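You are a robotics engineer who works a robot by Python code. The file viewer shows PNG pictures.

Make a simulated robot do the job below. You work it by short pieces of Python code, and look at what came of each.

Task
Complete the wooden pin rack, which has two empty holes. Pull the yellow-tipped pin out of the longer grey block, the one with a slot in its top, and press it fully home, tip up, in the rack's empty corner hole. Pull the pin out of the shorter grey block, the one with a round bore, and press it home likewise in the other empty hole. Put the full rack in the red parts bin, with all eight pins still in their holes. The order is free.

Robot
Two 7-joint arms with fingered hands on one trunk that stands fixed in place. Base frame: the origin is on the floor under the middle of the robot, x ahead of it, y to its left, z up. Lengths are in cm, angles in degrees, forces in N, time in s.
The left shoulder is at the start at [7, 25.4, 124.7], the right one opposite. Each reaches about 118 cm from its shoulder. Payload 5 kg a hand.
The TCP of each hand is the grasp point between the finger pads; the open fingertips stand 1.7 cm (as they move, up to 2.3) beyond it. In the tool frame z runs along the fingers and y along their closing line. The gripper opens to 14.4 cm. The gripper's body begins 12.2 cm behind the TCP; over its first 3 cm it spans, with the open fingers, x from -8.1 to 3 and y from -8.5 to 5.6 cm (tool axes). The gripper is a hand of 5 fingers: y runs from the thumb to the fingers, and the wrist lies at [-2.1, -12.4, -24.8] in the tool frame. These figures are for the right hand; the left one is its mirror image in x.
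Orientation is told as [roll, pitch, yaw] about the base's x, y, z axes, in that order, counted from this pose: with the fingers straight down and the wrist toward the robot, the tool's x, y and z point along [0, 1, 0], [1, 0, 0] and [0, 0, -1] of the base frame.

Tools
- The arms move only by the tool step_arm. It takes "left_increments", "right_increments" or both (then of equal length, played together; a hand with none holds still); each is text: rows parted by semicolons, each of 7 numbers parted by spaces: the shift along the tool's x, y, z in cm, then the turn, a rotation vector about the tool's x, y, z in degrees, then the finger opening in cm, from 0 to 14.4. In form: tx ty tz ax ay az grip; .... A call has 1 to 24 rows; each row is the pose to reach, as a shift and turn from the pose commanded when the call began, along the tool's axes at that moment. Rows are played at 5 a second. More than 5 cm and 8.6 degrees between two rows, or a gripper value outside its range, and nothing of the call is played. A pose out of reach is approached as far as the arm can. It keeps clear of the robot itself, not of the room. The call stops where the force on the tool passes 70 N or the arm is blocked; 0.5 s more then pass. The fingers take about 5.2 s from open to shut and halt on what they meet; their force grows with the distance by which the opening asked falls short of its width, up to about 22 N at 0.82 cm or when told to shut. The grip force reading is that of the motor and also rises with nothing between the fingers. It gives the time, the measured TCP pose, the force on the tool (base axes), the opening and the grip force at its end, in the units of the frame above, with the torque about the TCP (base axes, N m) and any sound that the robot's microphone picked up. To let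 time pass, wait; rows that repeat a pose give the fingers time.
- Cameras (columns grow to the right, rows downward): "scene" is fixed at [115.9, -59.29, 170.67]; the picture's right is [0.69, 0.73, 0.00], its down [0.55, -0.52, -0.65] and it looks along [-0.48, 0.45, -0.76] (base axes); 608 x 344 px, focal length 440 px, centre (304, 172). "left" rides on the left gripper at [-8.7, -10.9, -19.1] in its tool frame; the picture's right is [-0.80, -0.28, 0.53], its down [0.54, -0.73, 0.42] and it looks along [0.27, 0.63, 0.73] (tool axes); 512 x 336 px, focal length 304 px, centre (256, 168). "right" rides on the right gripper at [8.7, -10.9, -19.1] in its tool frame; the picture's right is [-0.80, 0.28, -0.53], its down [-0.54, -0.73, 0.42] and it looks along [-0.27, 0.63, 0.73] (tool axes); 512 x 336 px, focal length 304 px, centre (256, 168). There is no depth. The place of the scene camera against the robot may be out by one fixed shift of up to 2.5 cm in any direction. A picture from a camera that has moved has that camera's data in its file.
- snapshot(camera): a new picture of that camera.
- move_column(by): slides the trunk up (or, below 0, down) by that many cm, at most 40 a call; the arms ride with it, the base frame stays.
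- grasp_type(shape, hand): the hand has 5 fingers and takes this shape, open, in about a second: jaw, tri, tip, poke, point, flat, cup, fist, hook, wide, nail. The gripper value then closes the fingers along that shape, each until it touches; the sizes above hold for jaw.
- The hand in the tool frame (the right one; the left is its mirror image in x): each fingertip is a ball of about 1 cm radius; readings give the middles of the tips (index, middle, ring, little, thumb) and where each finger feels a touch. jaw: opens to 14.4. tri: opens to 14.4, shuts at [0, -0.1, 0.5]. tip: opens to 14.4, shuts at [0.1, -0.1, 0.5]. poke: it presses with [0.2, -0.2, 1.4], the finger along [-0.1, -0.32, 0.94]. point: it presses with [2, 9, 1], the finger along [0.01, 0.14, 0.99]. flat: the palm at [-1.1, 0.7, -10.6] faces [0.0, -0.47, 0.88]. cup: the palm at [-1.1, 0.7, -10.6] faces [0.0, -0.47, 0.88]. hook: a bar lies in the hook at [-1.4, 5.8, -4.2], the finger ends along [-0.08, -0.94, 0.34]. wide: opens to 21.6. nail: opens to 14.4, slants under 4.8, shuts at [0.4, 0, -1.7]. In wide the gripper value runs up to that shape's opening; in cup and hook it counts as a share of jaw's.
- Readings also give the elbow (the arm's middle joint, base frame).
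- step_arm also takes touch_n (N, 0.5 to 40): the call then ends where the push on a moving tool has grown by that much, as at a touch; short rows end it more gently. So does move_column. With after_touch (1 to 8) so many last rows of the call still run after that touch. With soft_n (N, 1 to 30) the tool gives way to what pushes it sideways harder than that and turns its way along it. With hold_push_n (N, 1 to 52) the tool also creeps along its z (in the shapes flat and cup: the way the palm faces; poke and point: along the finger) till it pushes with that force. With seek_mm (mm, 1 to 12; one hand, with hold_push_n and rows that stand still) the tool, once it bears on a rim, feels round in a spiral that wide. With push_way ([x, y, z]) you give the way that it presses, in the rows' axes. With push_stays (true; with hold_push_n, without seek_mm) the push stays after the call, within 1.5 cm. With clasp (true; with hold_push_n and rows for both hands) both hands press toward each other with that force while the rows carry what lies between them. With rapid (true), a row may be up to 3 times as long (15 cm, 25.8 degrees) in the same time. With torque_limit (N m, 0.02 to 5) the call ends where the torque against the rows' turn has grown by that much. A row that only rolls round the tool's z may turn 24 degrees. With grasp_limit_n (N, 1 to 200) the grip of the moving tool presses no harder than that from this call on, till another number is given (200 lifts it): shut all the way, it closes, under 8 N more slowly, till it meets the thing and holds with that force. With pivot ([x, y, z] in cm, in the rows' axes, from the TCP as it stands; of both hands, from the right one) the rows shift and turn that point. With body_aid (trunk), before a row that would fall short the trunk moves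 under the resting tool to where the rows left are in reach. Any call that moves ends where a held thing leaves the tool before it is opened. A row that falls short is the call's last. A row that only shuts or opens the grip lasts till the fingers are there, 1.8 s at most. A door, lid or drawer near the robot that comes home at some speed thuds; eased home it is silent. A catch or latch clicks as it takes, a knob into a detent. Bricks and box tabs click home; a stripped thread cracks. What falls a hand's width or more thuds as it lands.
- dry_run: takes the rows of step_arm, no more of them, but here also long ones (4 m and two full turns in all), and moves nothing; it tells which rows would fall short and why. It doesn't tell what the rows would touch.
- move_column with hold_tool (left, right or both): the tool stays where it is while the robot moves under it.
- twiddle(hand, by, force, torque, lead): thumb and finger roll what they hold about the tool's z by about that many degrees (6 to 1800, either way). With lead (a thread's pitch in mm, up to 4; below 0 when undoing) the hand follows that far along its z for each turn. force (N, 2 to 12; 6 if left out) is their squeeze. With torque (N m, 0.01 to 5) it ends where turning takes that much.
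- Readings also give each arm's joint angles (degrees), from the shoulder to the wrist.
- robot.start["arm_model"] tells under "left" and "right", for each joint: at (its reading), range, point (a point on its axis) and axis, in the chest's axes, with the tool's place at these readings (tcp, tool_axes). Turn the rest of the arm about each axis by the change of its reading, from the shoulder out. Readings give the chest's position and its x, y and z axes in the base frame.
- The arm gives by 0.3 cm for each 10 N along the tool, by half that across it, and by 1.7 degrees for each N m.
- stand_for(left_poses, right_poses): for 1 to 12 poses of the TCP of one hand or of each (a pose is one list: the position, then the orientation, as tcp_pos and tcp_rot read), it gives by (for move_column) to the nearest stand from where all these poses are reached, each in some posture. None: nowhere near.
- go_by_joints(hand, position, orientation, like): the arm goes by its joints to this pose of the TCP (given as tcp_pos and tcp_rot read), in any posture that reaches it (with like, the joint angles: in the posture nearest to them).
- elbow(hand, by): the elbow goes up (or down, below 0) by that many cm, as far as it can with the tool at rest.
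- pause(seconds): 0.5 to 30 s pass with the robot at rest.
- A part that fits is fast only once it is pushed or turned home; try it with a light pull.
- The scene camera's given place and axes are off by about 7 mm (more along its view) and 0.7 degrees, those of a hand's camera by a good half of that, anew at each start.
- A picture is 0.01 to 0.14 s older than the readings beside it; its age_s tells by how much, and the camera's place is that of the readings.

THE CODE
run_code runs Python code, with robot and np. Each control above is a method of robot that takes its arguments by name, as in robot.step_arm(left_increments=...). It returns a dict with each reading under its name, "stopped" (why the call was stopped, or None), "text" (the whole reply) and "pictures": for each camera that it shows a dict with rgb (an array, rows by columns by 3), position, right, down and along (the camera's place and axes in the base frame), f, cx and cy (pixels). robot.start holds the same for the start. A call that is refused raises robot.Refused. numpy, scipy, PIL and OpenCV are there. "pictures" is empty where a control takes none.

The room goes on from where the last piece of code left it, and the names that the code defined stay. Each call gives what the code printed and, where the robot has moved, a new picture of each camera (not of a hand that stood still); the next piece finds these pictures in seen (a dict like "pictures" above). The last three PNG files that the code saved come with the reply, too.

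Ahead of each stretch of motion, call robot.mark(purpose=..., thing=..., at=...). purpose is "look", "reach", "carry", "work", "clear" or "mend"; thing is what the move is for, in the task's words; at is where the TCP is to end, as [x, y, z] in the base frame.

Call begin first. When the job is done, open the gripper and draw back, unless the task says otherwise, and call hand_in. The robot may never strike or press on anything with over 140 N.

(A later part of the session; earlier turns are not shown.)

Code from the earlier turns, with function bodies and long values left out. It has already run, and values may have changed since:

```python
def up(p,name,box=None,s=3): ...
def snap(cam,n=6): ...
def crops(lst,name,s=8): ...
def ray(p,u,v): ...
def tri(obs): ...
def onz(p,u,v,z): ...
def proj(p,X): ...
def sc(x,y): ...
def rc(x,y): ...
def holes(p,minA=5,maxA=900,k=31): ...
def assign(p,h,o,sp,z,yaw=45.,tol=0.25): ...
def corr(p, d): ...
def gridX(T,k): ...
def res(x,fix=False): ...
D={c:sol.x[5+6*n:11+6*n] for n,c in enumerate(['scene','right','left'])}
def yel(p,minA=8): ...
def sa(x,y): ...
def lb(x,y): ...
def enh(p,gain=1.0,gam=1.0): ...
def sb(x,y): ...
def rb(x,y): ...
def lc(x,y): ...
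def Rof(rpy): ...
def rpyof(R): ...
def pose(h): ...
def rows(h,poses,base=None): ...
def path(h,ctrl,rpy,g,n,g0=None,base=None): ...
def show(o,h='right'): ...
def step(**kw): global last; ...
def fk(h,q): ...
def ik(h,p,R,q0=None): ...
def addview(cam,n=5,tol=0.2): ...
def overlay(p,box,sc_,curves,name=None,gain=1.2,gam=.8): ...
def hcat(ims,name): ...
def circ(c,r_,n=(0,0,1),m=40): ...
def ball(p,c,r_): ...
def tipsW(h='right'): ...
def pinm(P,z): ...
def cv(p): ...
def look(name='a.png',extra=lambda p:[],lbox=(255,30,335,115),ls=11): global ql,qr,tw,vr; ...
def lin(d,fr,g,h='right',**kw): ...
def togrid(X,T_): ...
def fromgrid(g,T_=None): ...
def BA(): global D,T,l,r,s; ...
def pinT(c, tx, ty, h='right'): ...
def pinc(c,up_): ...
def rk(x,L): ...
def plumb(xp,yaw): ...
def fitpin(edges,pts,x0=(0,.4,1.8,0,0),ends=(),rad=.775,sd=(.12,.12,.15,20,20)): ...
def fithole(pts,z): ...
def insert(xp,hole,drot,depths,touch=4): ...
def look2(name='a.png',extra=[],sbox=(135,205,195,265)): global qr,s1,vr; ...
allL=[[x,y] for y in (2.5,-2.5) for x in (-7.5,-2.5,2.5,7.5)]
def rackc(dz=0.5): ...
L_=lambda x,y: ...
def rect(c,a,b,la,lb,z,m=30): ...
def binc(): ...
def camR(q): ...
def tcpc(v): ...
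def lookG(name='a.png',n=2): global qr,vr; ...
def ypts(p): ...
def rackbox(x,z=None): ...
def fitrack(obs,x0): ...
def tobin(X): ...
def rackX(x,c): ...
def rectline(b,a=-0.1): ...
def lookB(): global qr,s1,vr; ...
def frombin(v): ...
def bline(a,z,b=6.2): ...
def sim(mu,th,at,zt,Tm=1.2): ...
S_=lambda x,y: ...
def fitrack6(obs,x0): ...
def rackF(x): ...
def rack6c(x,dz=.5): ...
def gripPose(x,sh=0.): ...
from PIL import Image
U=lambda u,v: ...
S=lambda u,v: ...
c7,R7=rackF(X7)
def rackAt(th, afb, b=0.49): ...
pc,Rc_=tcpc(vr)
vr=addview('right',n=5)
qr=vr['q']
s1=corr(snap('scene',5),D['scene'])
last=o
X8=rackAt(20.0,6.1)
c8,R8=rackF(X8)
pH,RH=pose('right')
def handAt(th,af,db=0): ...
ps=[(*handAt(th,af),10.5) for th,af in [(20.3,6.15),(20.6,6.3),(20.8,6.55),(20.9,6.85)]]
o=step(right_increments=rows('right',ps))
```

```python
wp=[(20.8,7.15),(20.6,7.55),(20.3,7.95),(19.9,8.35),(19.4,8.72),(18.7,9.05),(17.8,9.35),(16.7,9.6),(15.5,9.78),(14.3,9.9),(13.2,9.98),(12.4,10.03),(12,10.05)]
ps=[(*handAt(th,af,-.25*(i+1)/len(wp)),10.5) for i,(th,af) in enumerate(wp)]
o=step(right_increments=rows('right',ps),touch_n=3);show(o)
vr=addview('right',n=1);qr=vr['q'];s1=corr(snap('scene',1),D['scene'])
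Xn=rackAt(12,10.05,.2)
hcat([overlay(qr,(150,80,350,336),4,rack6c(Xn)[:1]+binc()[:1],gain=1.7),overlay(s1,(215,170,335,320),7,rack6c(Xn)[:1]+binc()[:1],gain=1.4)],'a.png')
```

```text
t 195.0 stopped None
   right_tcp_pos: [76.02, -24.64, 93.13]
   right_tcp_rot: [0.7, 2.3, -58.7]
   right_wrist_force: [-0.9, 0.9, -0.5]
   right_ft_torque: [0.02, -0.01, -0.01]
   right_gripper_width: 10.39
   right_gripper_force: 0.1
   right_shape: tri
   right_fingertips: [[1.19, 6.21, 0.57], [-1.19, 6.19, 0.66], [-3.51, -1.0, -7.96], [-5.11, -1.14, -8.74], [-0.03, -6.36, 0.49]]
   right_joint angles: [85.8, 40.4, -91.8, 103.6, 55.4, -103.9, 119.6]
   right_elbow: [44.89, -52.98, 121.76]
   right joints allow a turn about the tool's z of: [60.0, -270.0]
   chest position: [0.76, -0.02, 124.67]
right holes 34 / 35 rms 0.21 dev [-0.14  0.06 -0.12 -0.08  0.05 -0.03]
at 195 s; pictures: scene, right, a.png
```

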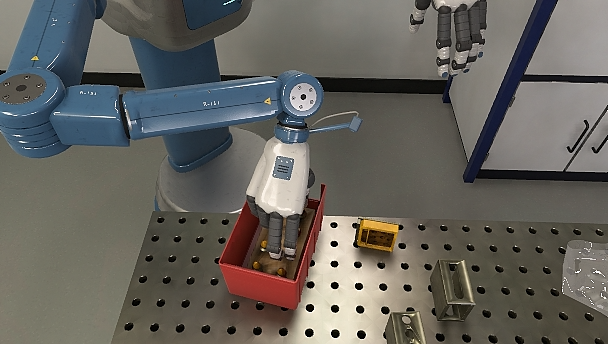

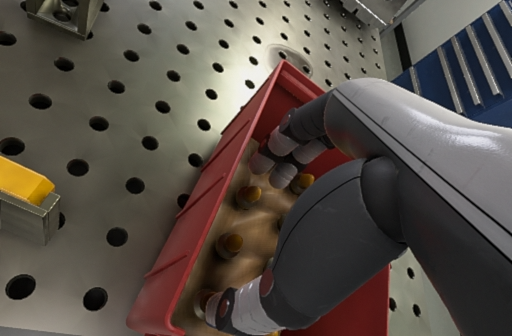

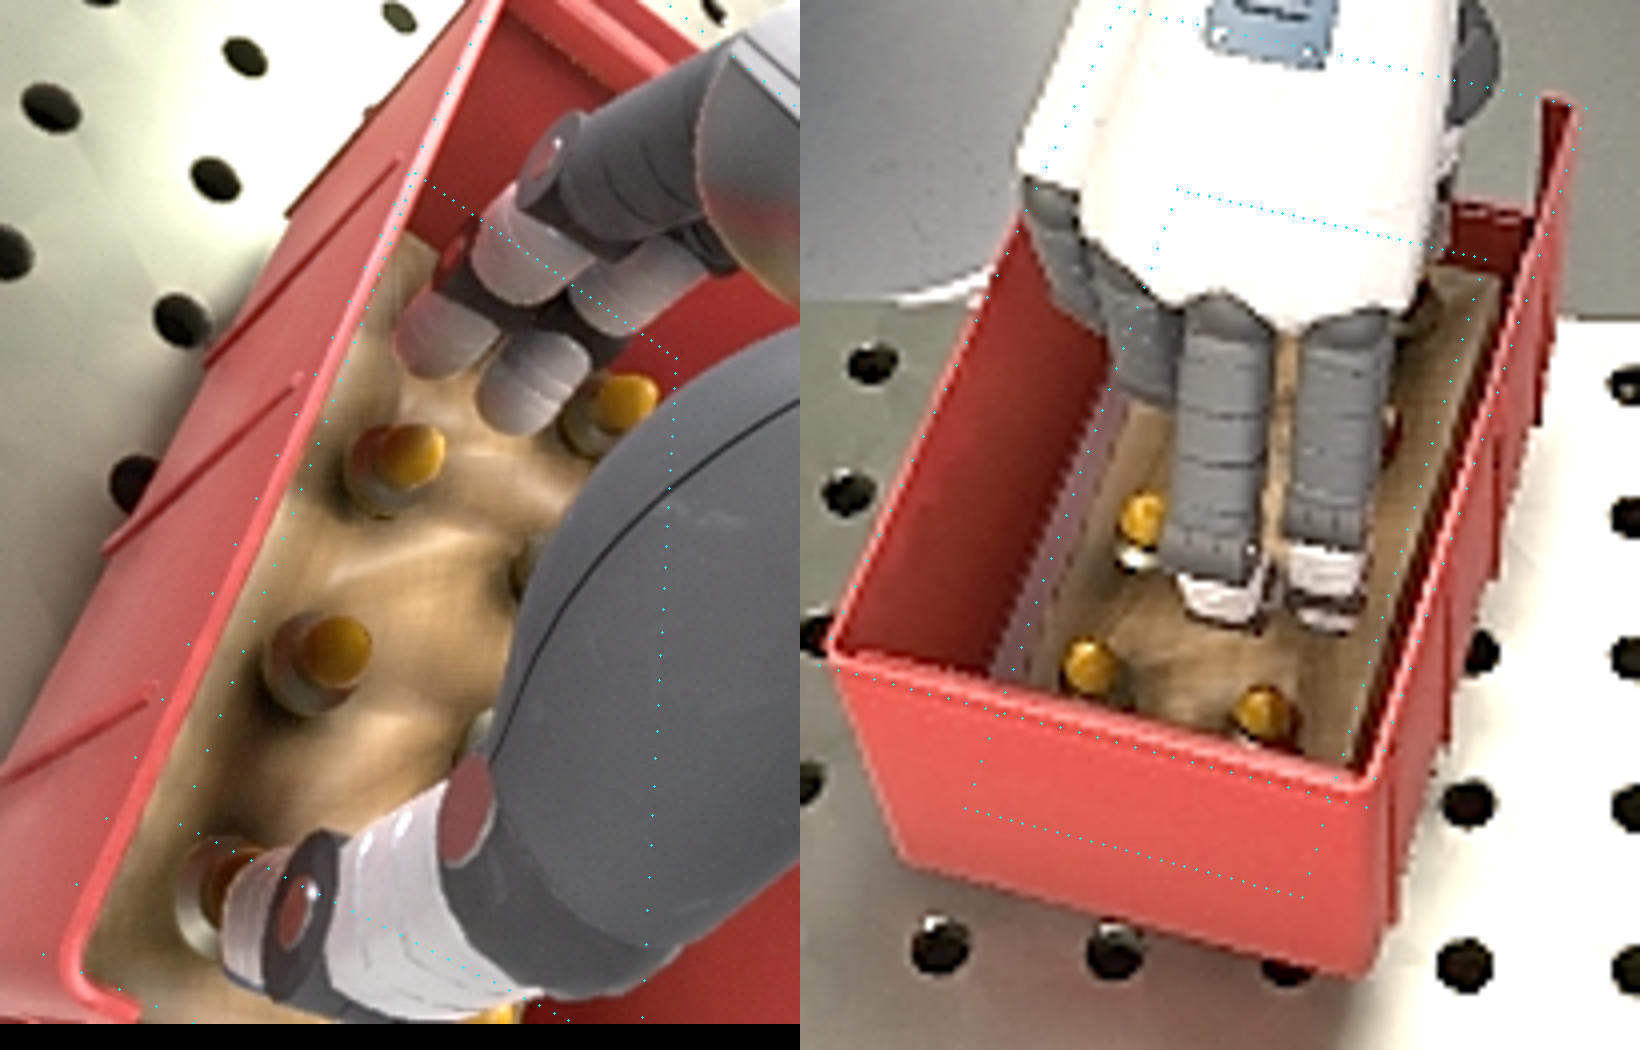

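```python
print([k for k in o.keys() if 'sound' in k.lower()], 'sound' in o['text'].lower())
p0,Rb=pose('right')
pUp=p0+np.array([-.5,-.3,11.5])
robot.mark(purpose='clear',thing='wooden pin rack',at=[float(v) for v in pUp])
ps=path('right',[pUp],[0,0,-56],14.4,10,g0=10.5)
o=step(right_increments=rows('right',ps),grasp_limit_n=200);show(o)
vr=addview('right',n=5);qr=vr['q'];s1=corr(snap('scene',5),D['scene'])
hcat([overlay(qr,(110,80,350,336),4,binc()[:1],gain=1.7),overlay(s1,(215,170,335,320),7,binc()[:1],gain=1.4)],'a.png')
print(ypts(vr['p']))
```

```text
[] False
t 197.5 stopped None
   right_tcp_pos: [75.43, -24.85, 104.54]
   right_tcp_rot: [-0.3, -0.3, -56.2]
   right_wrist_force: [0.0, 0.2, 0.4]
   right_ft_torque: [-0.02, 0.02, 0.03]
   right_gripper_width: 14.28
   right_gripper_force: 0.1
   right_shape: tri
   right_fingertips: [[1.31, 8.24, 0.39], [-1.29, 8.22, 0.58], [-3.51, -1.0, -7.96], [-5.11, -1.14, -8.74], [0.03, -8.34, 0.28]]
   right_joint angles: [101.3, 40.4, -98.3, 105.7, 65.1, -105.4, 117.0]
   right_elbow: [44.48, -52.99, 131.9]
   right joints allow a turn about the tool's z of: [70.0, -260.0]
   chest position: [0.72, 0.03, 124.75]
right holes 53 / 53 rms 0.16 dev [-0.25 -0.02 -0.16 -0.08 -0.02  0.03]
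[[217.21 195.09  96.  ]
 [ 19.66 220.9  880.  ]
 [247.67 216.04  94.  ]
 [199.46 226.79 141.  ]
 [234.75 248.32 144.  ]
 [179.76 265.99 188.  ]
 [218.08 285.96 165.  ]
 [156.43 311.9  215.  ]]
at 198 s; pictures: scene, right, a.png
```

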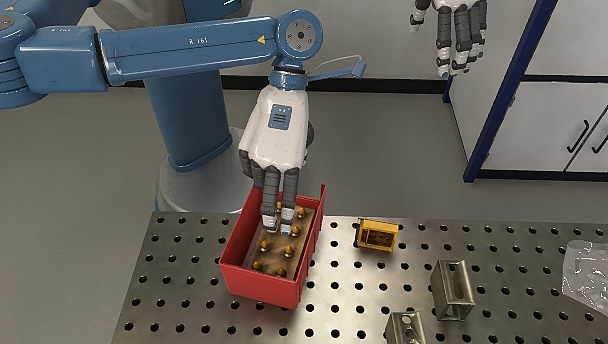

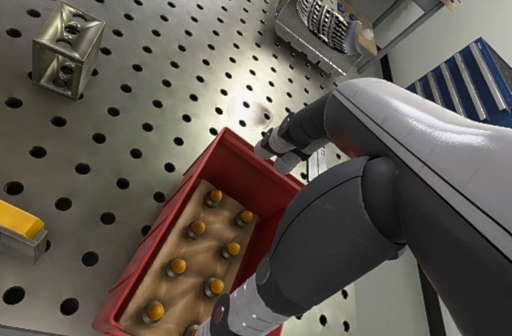

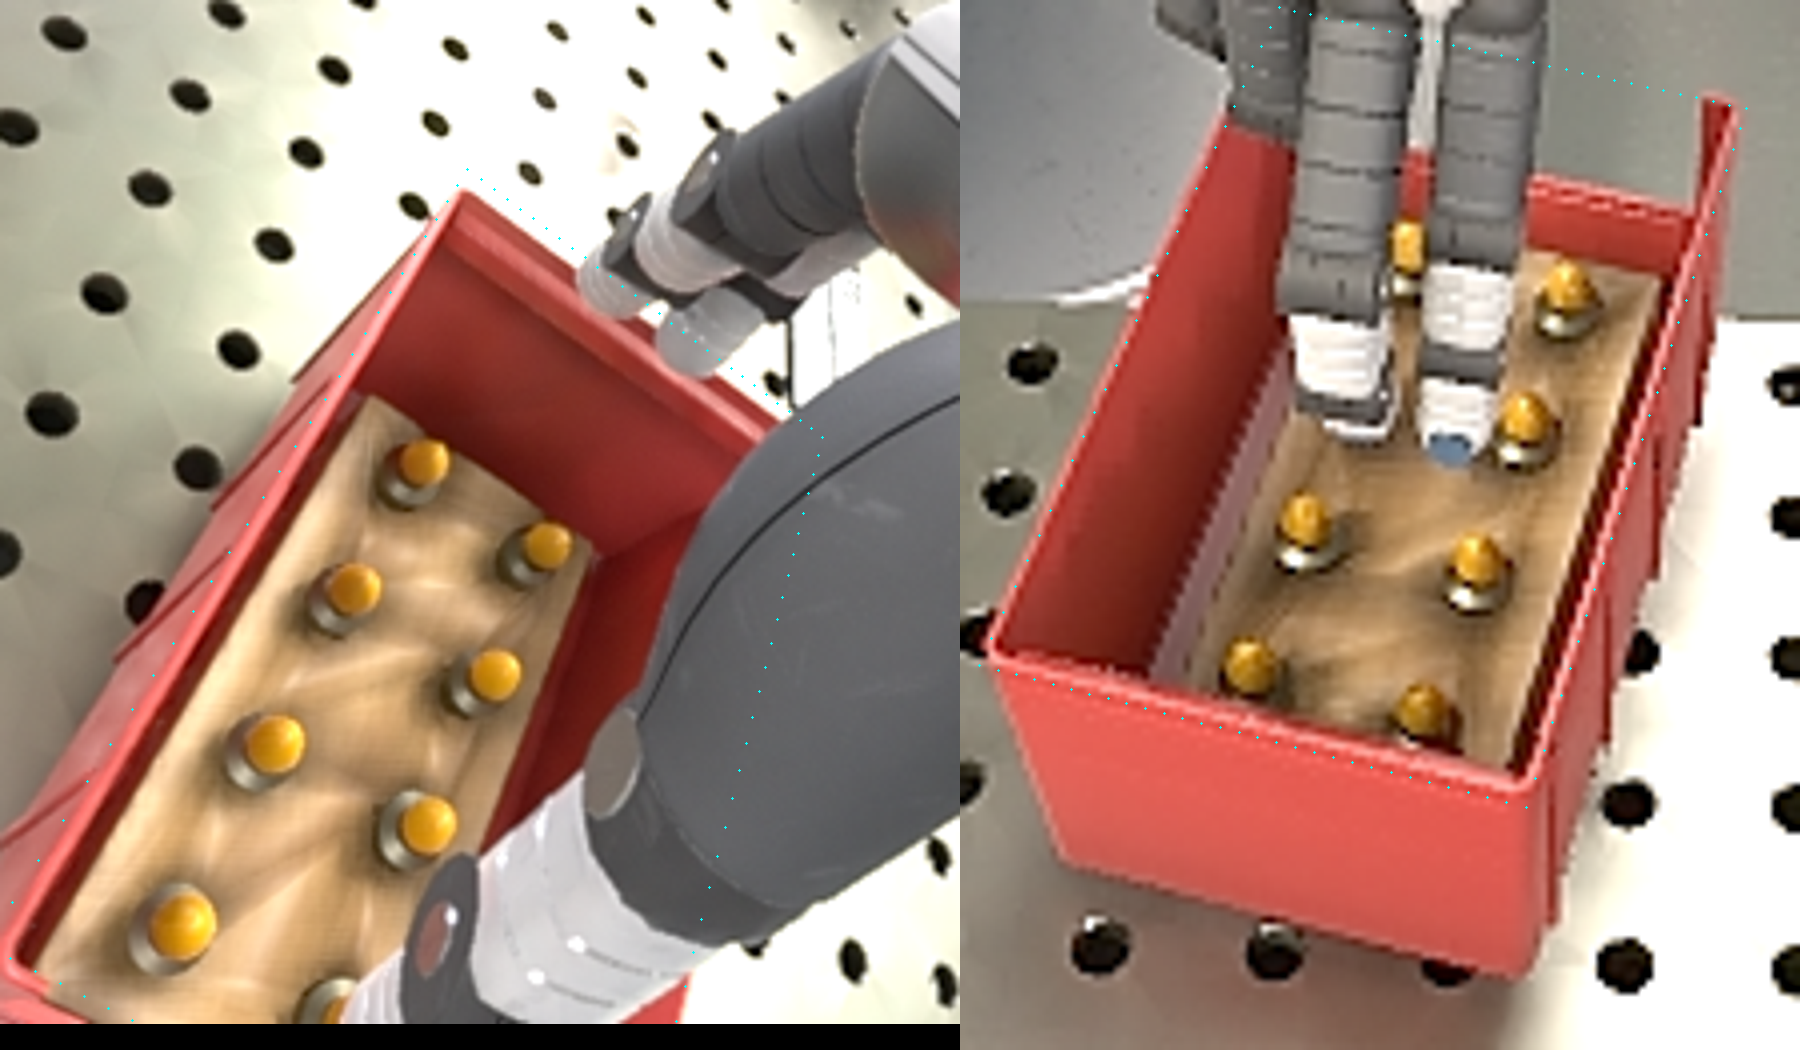

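```python
vA=vr;yA=ypts(vA['p'])
p0,Rb=pose('right')
pEnd=np.array([64.,-25.,113.])
ps=path('right',[p0+[-2,0,5.5],pEnd],[0,0,-28],14.4,12)
print(robot.dry_run(right_increments=rows('right',ps))['text'])
robot.mark(purpose='clear',thing='red parts bin',at=[float(v) for v in pEnd])
o=step(right_increments=rows('right',ps));show(o)
vr=addview('right',n=5);qr=vr['q'];s1=corr(snap('scene',6),D['scene'])
hcat([overlay(qr,(100,60,400,336),3,binc()[:1],gain=1.7),overlay(s1,(215,170,335,320),7,binc()[:1],gain=1.4)],'a.png')
print(ypts(vr['p'])); print(ypts(s1))
```

```text
every row is in reach
right fingertips at the last pose, as now bent (base frame): [[71.9, -27.7, 112.5], [70.7, -30.0, 112.4], [61.5, -27.7, 120.9], [60.6, -29.1, 121.8], [56.7, -21.2, 112.7]]
t 200.4 stopped None
   right_tcp_pos: [64.02, -25.12, 112.99]
   right_tcp_rot: [0.4, 0.0, -27.7]
   right_wrist_force: [0.5, 0.5, -0.1]
   right_ft_torque: [0.01, -0.03, -0.02]
   right_gripper_width: 14.39
   right_gripper_force: 0.0
   right_shape: tri
   right_fingertips: [[1.23, 8.13, 0.5], [-1.29, 8.22, 0.58], [-3.51, -1.0, -7.96], [-5.11, -1.14, -8.74], [0.03, -8.34, 0.28]]
   right_joint angles: [109.2, 54.6, -92.5, 127.4, 69.6, -99.0, 96.7]
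   right_elbow: [35.45, -61.63, 134.28]
   right joints allow a turn about the tool's z of: [100.0, -250.0]
   chest position: [0.6, -0.01, 124.66]
right holes 37 / 37 rms 0.17 dev [-0.06  0.03 -0.05 -0.1  -0.06  0.06]
[[210.65 168.7   75.  ]
 [185.3  179.65  66.  ]
 [157.53 192.83  88.  ]
 [226.84 194.15  71.  ]
 [126.46 207.47 115.  ]
 [203.61 207.93  75.  ]
 [177.05 221.09  98.  ]
 [145.   240.31 129.  ]]
[[272.96 224.5   46.  ]
 [264.23 243.67  48.  ]
 [289.01 249.64  43.  ]
 [256.59 264.61  53.  ]
 [280.72 270.84  41.  ]]
at 200 s; pictures: scene, right, a.png
```

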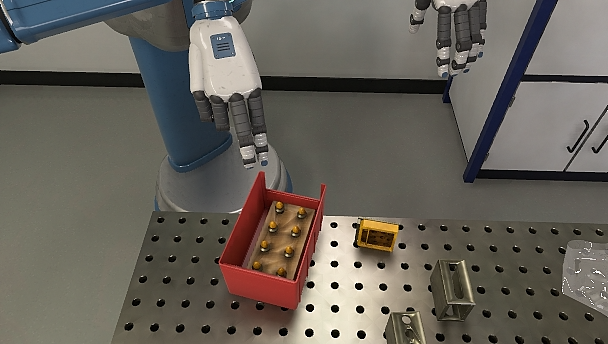

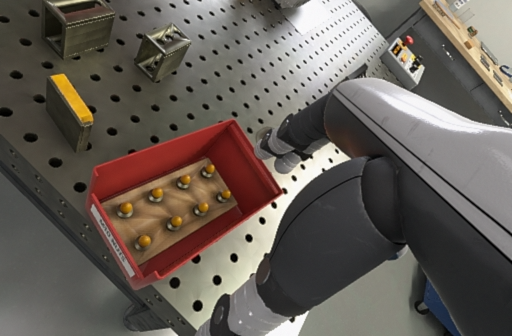

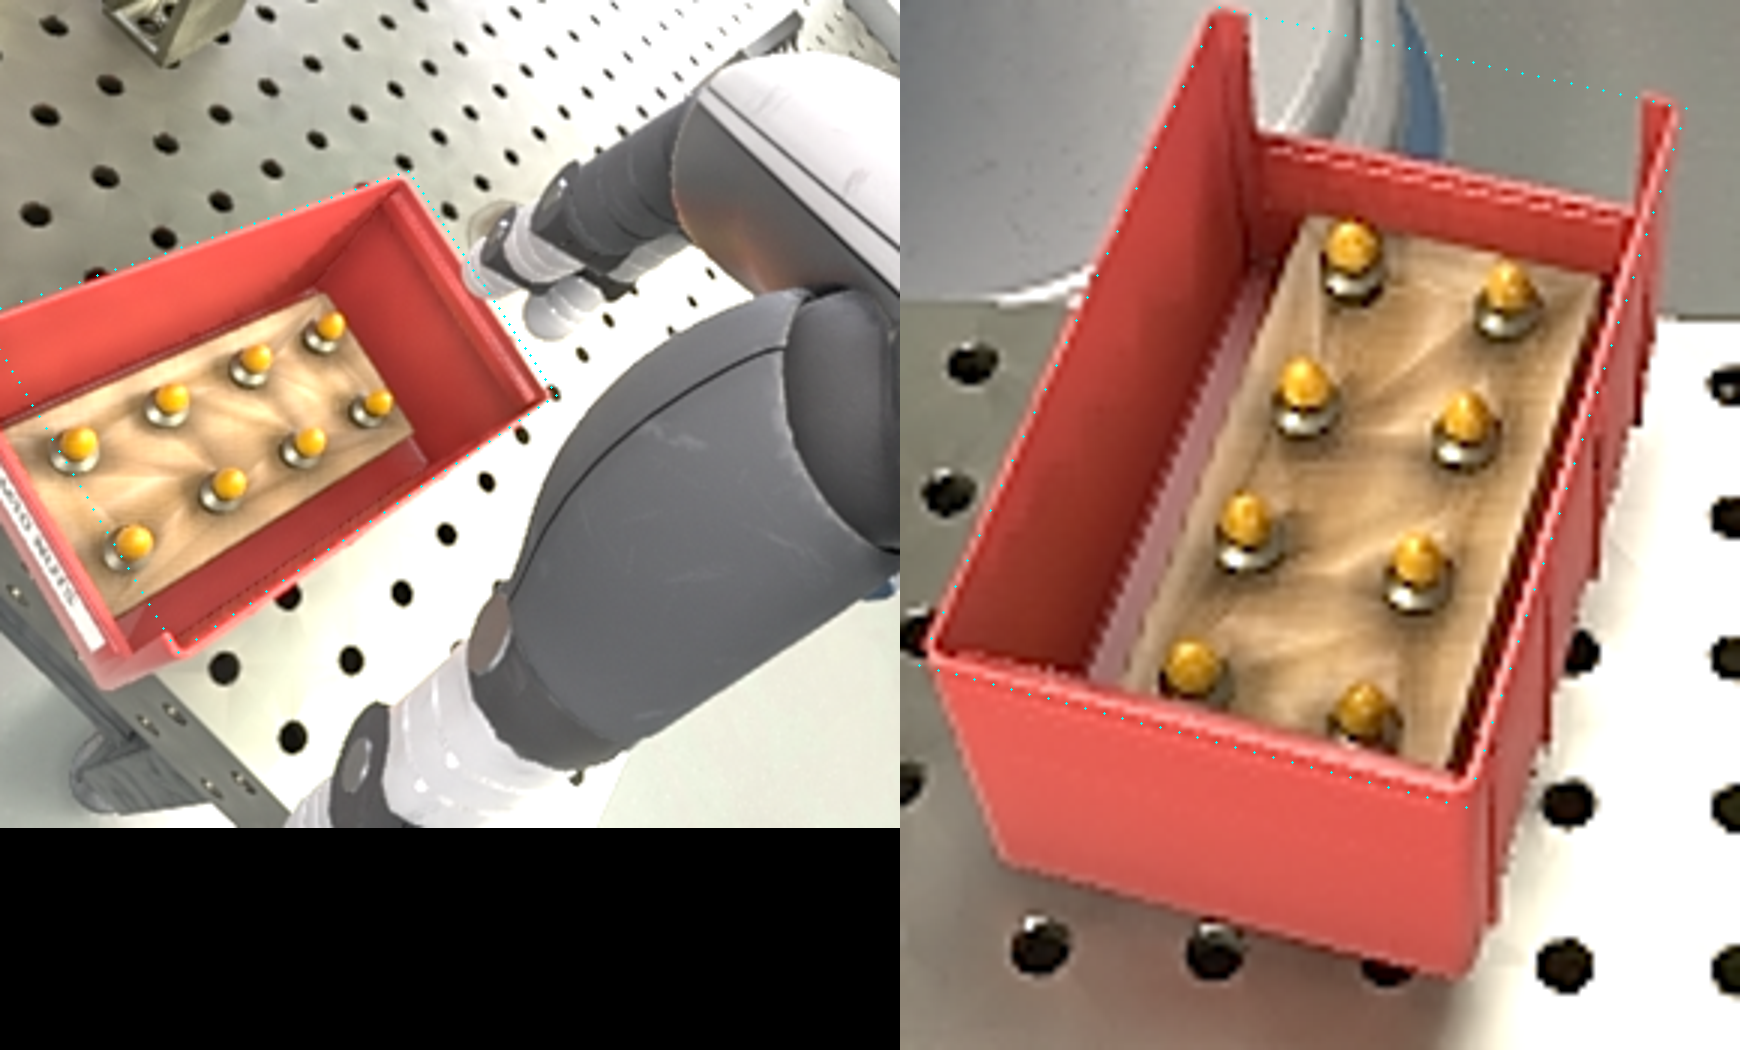

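```python
yR=ypts(vr['p']);yS=yel(s1,15);yS=yS[(yS[:,0]<320)&(yS[:,1]>190)];print(yS)
U=lambda u,v:(qr,100+u/3,60+v/3);S=lambda u,v:(s1,215+(u-900)/7,170+v/7);A_=lambda u,v:(vA['q'],110+u/4,80+v/4)
obs=[(*U(325,293),(1,1,0)),(*U(413,433),(1,-1,0)),(*S(1310,215),(-1,-1,0)),(*S(1600,277),(-1,1,0)),(*A_(372,396),(1,1,0)),(*A_(595,548),(1,-1,0))]
X9=fitrack6(obs,np.array([-1,.5,89.1,0,0,0.]))
c9,R9=rackF(X9)
for L in allL:
    P=c9+R9@[*L,2.3];ob=[]
    for q,y in [(qr,yR),(s1,yS),(vA['q'],yA)]:
        d=np.linalg.norm(y[:,:2]-proj(q,P),axis=1);k=d.argmin()
        if d[k]<9:ob.append((q,*y[k,:2]))
    X,e=tri(ob)[:2];print(L,len(ob),np.round((X-c9)@R9,2),'z',round(X[2],2),e)
s0=robot.start['pictures']['scene']['rgb']
im=np.vstack([np.asarray(s0),np.clip(s1['rgb'],0,255)]).astype(np.uint8)
Image.fromarray(im).resize((1216,1376),Image.BICUBIC).save('b.png')
overlay(qr,(100,140,260,280),9,[],'a.png',gain=1.3)
```

```text
[[279.19 205.5   39.  ]
 [301.83 211.21  24.  ]
 [272.96 224.5   46.  ]
 [295.87 229.36  35.  ]
 [264.23 243.67  48.  ]
 [289.01 249.64  43.  ]
 [256.59 264.61  53.  ]
 [280.72 270.84  41.  ]]
[-1.33  0.15 88.84  0.63 -1.26  0.22] [-0.08 -0.08  0.13  0.05 -0.24 -0.09  0.16  0.11 -0.02 -0.12 -0.06  0.16]
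[-7.5, 2.5] 3 [-7.27  2.61  2.08] z 90.78 [0.05, 0.03, 0.05]
[-2.5, 2.5] 3 [-2.35  2.65  2.  ] z 90.81 [0.04, 0.01, 0.04]
[2.5, 2.5] 3 [2.76 2.69 1.89] z 90.82 [0.07, 0.02, 0.07]
[7.5, 2.5] 3 [7.87 2.54 1.92] z 90.96 [0.03, 0.04, 0.04]
[-7.5, -2.5] 2 [-7.37 -2.56  2.19] z 90.84 [0.06, 0.06]
[-2.5, -2.5] 3 [-2.15 -2.38  2.17] z 90.93 [0.01, 0.02, 0.01]
[2.5, -2.5] 3 [ 2.82 -2.62  1.99] z 90.86 [0.07, 0.04, 0.09]
[7.5, -2.5] 3 [ 7.84 -2.54  1.95] z 90.94 [0.03, 0.01, 0.03]
at 200 s; pictures: b.png, a.png
```

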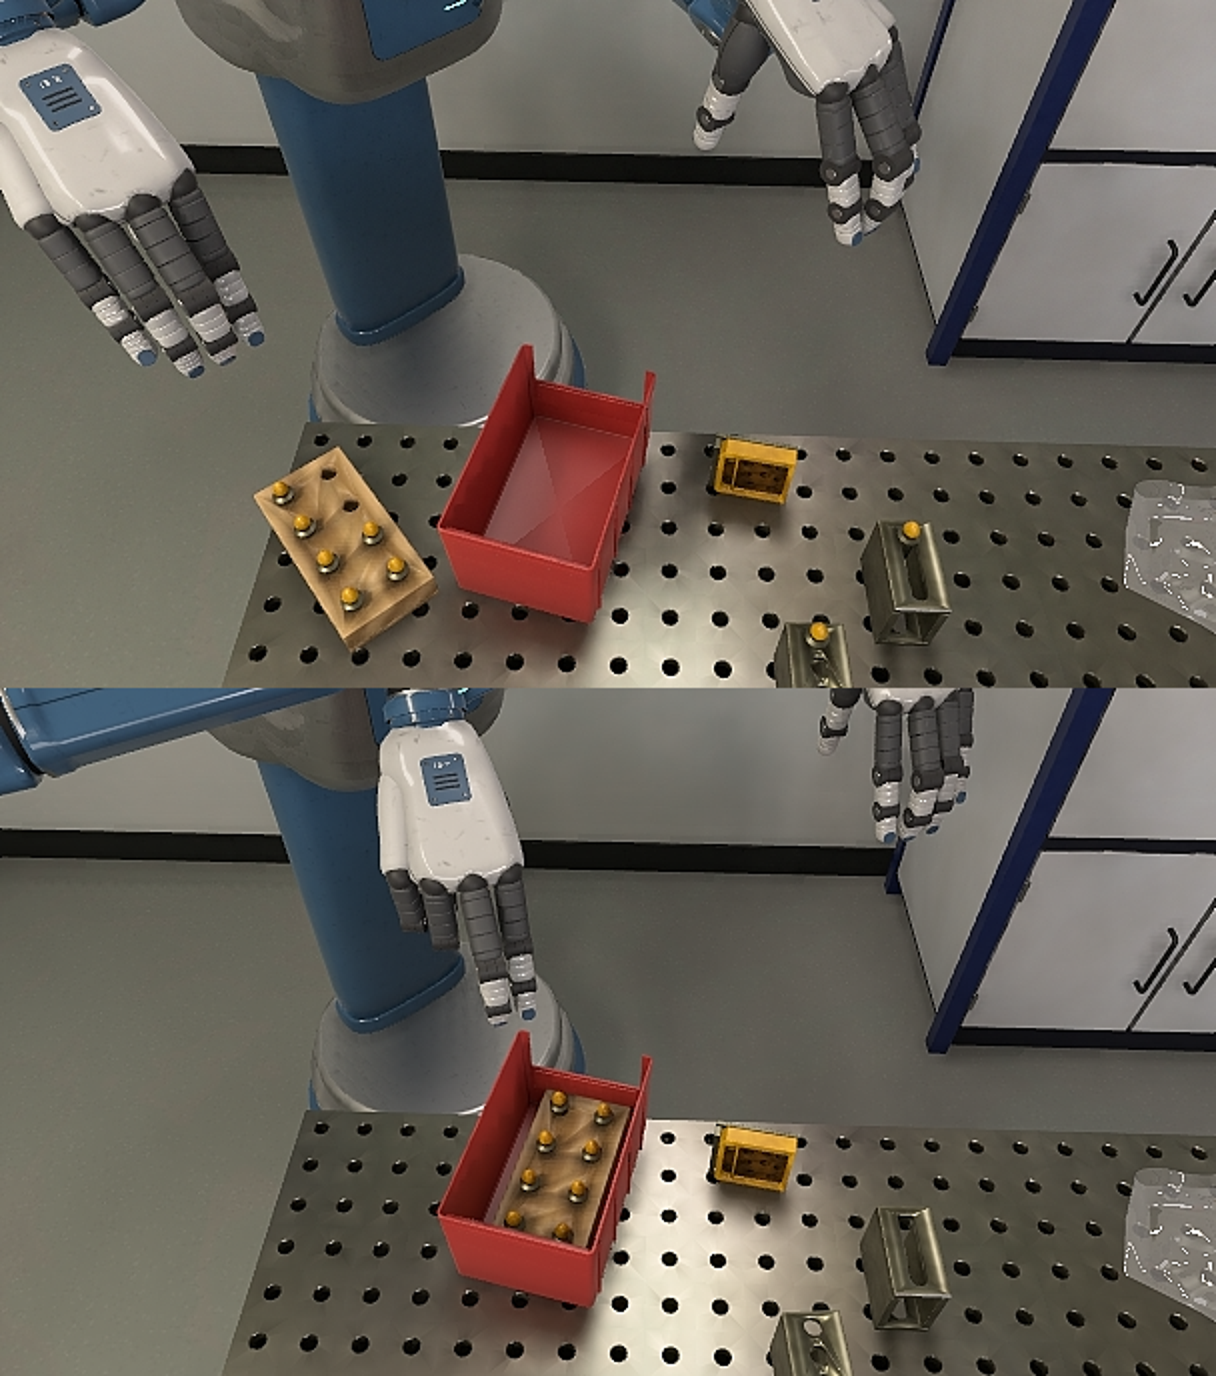

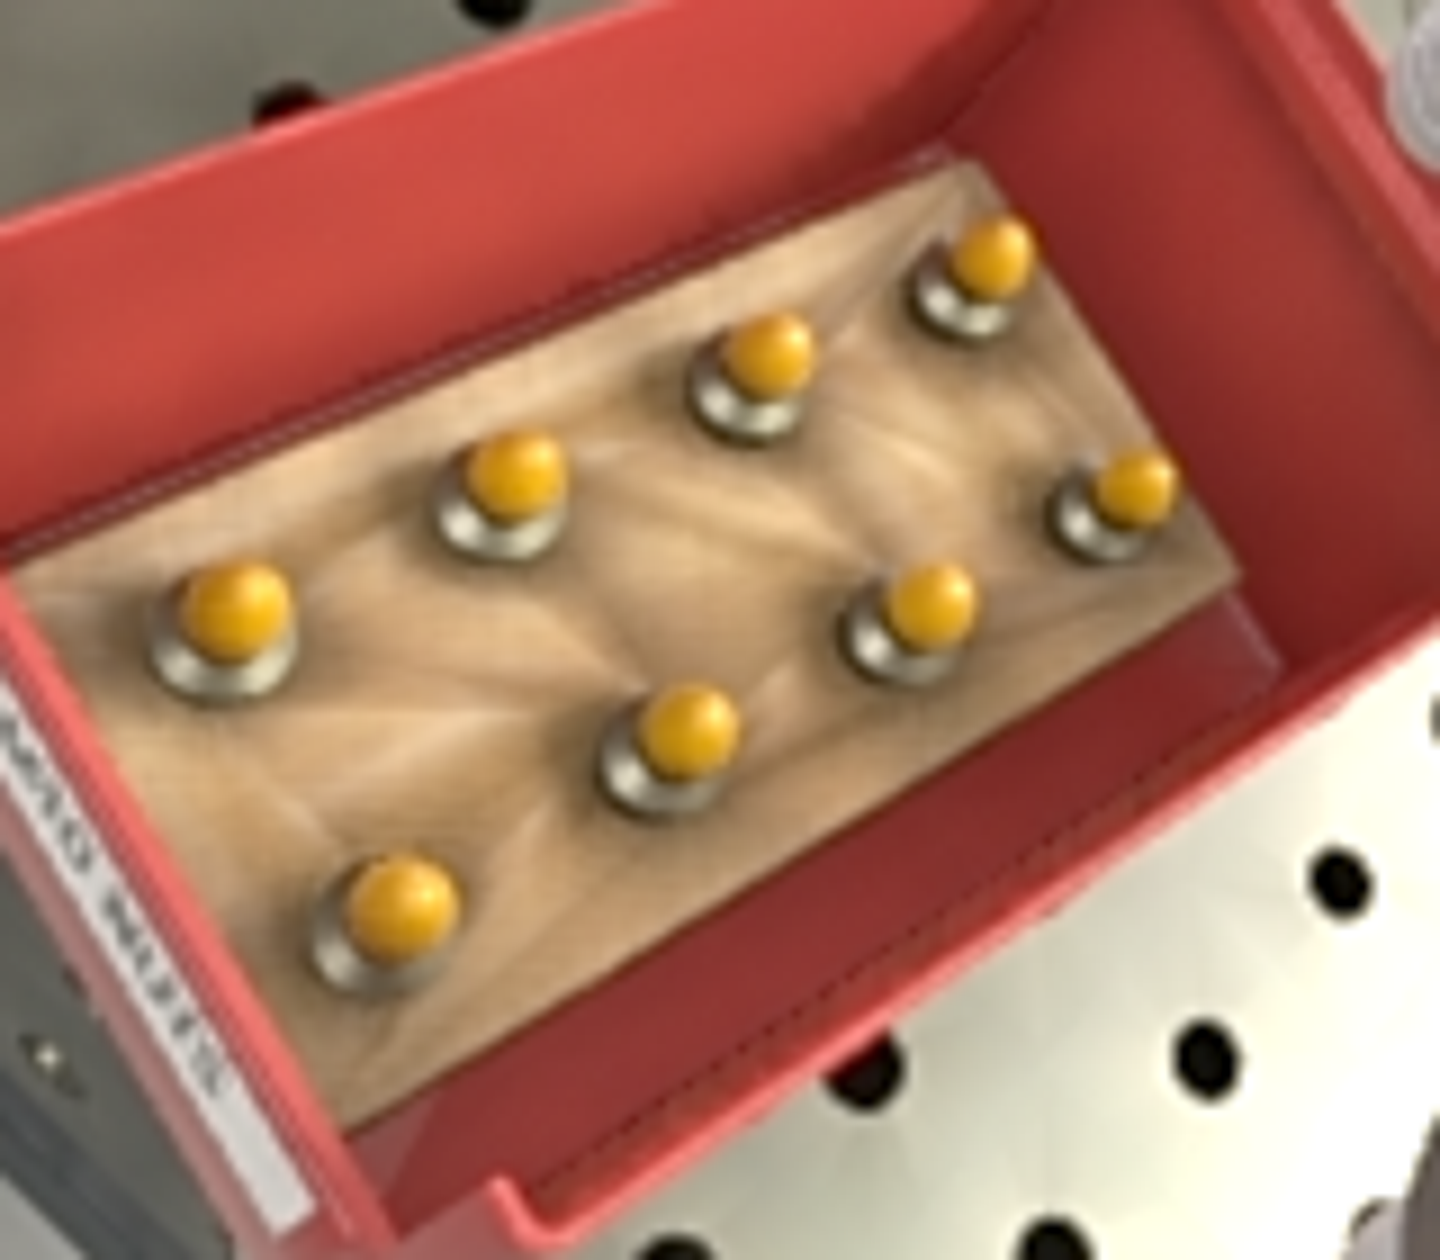

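Request:
hand_in()

```text
Handed in.
```

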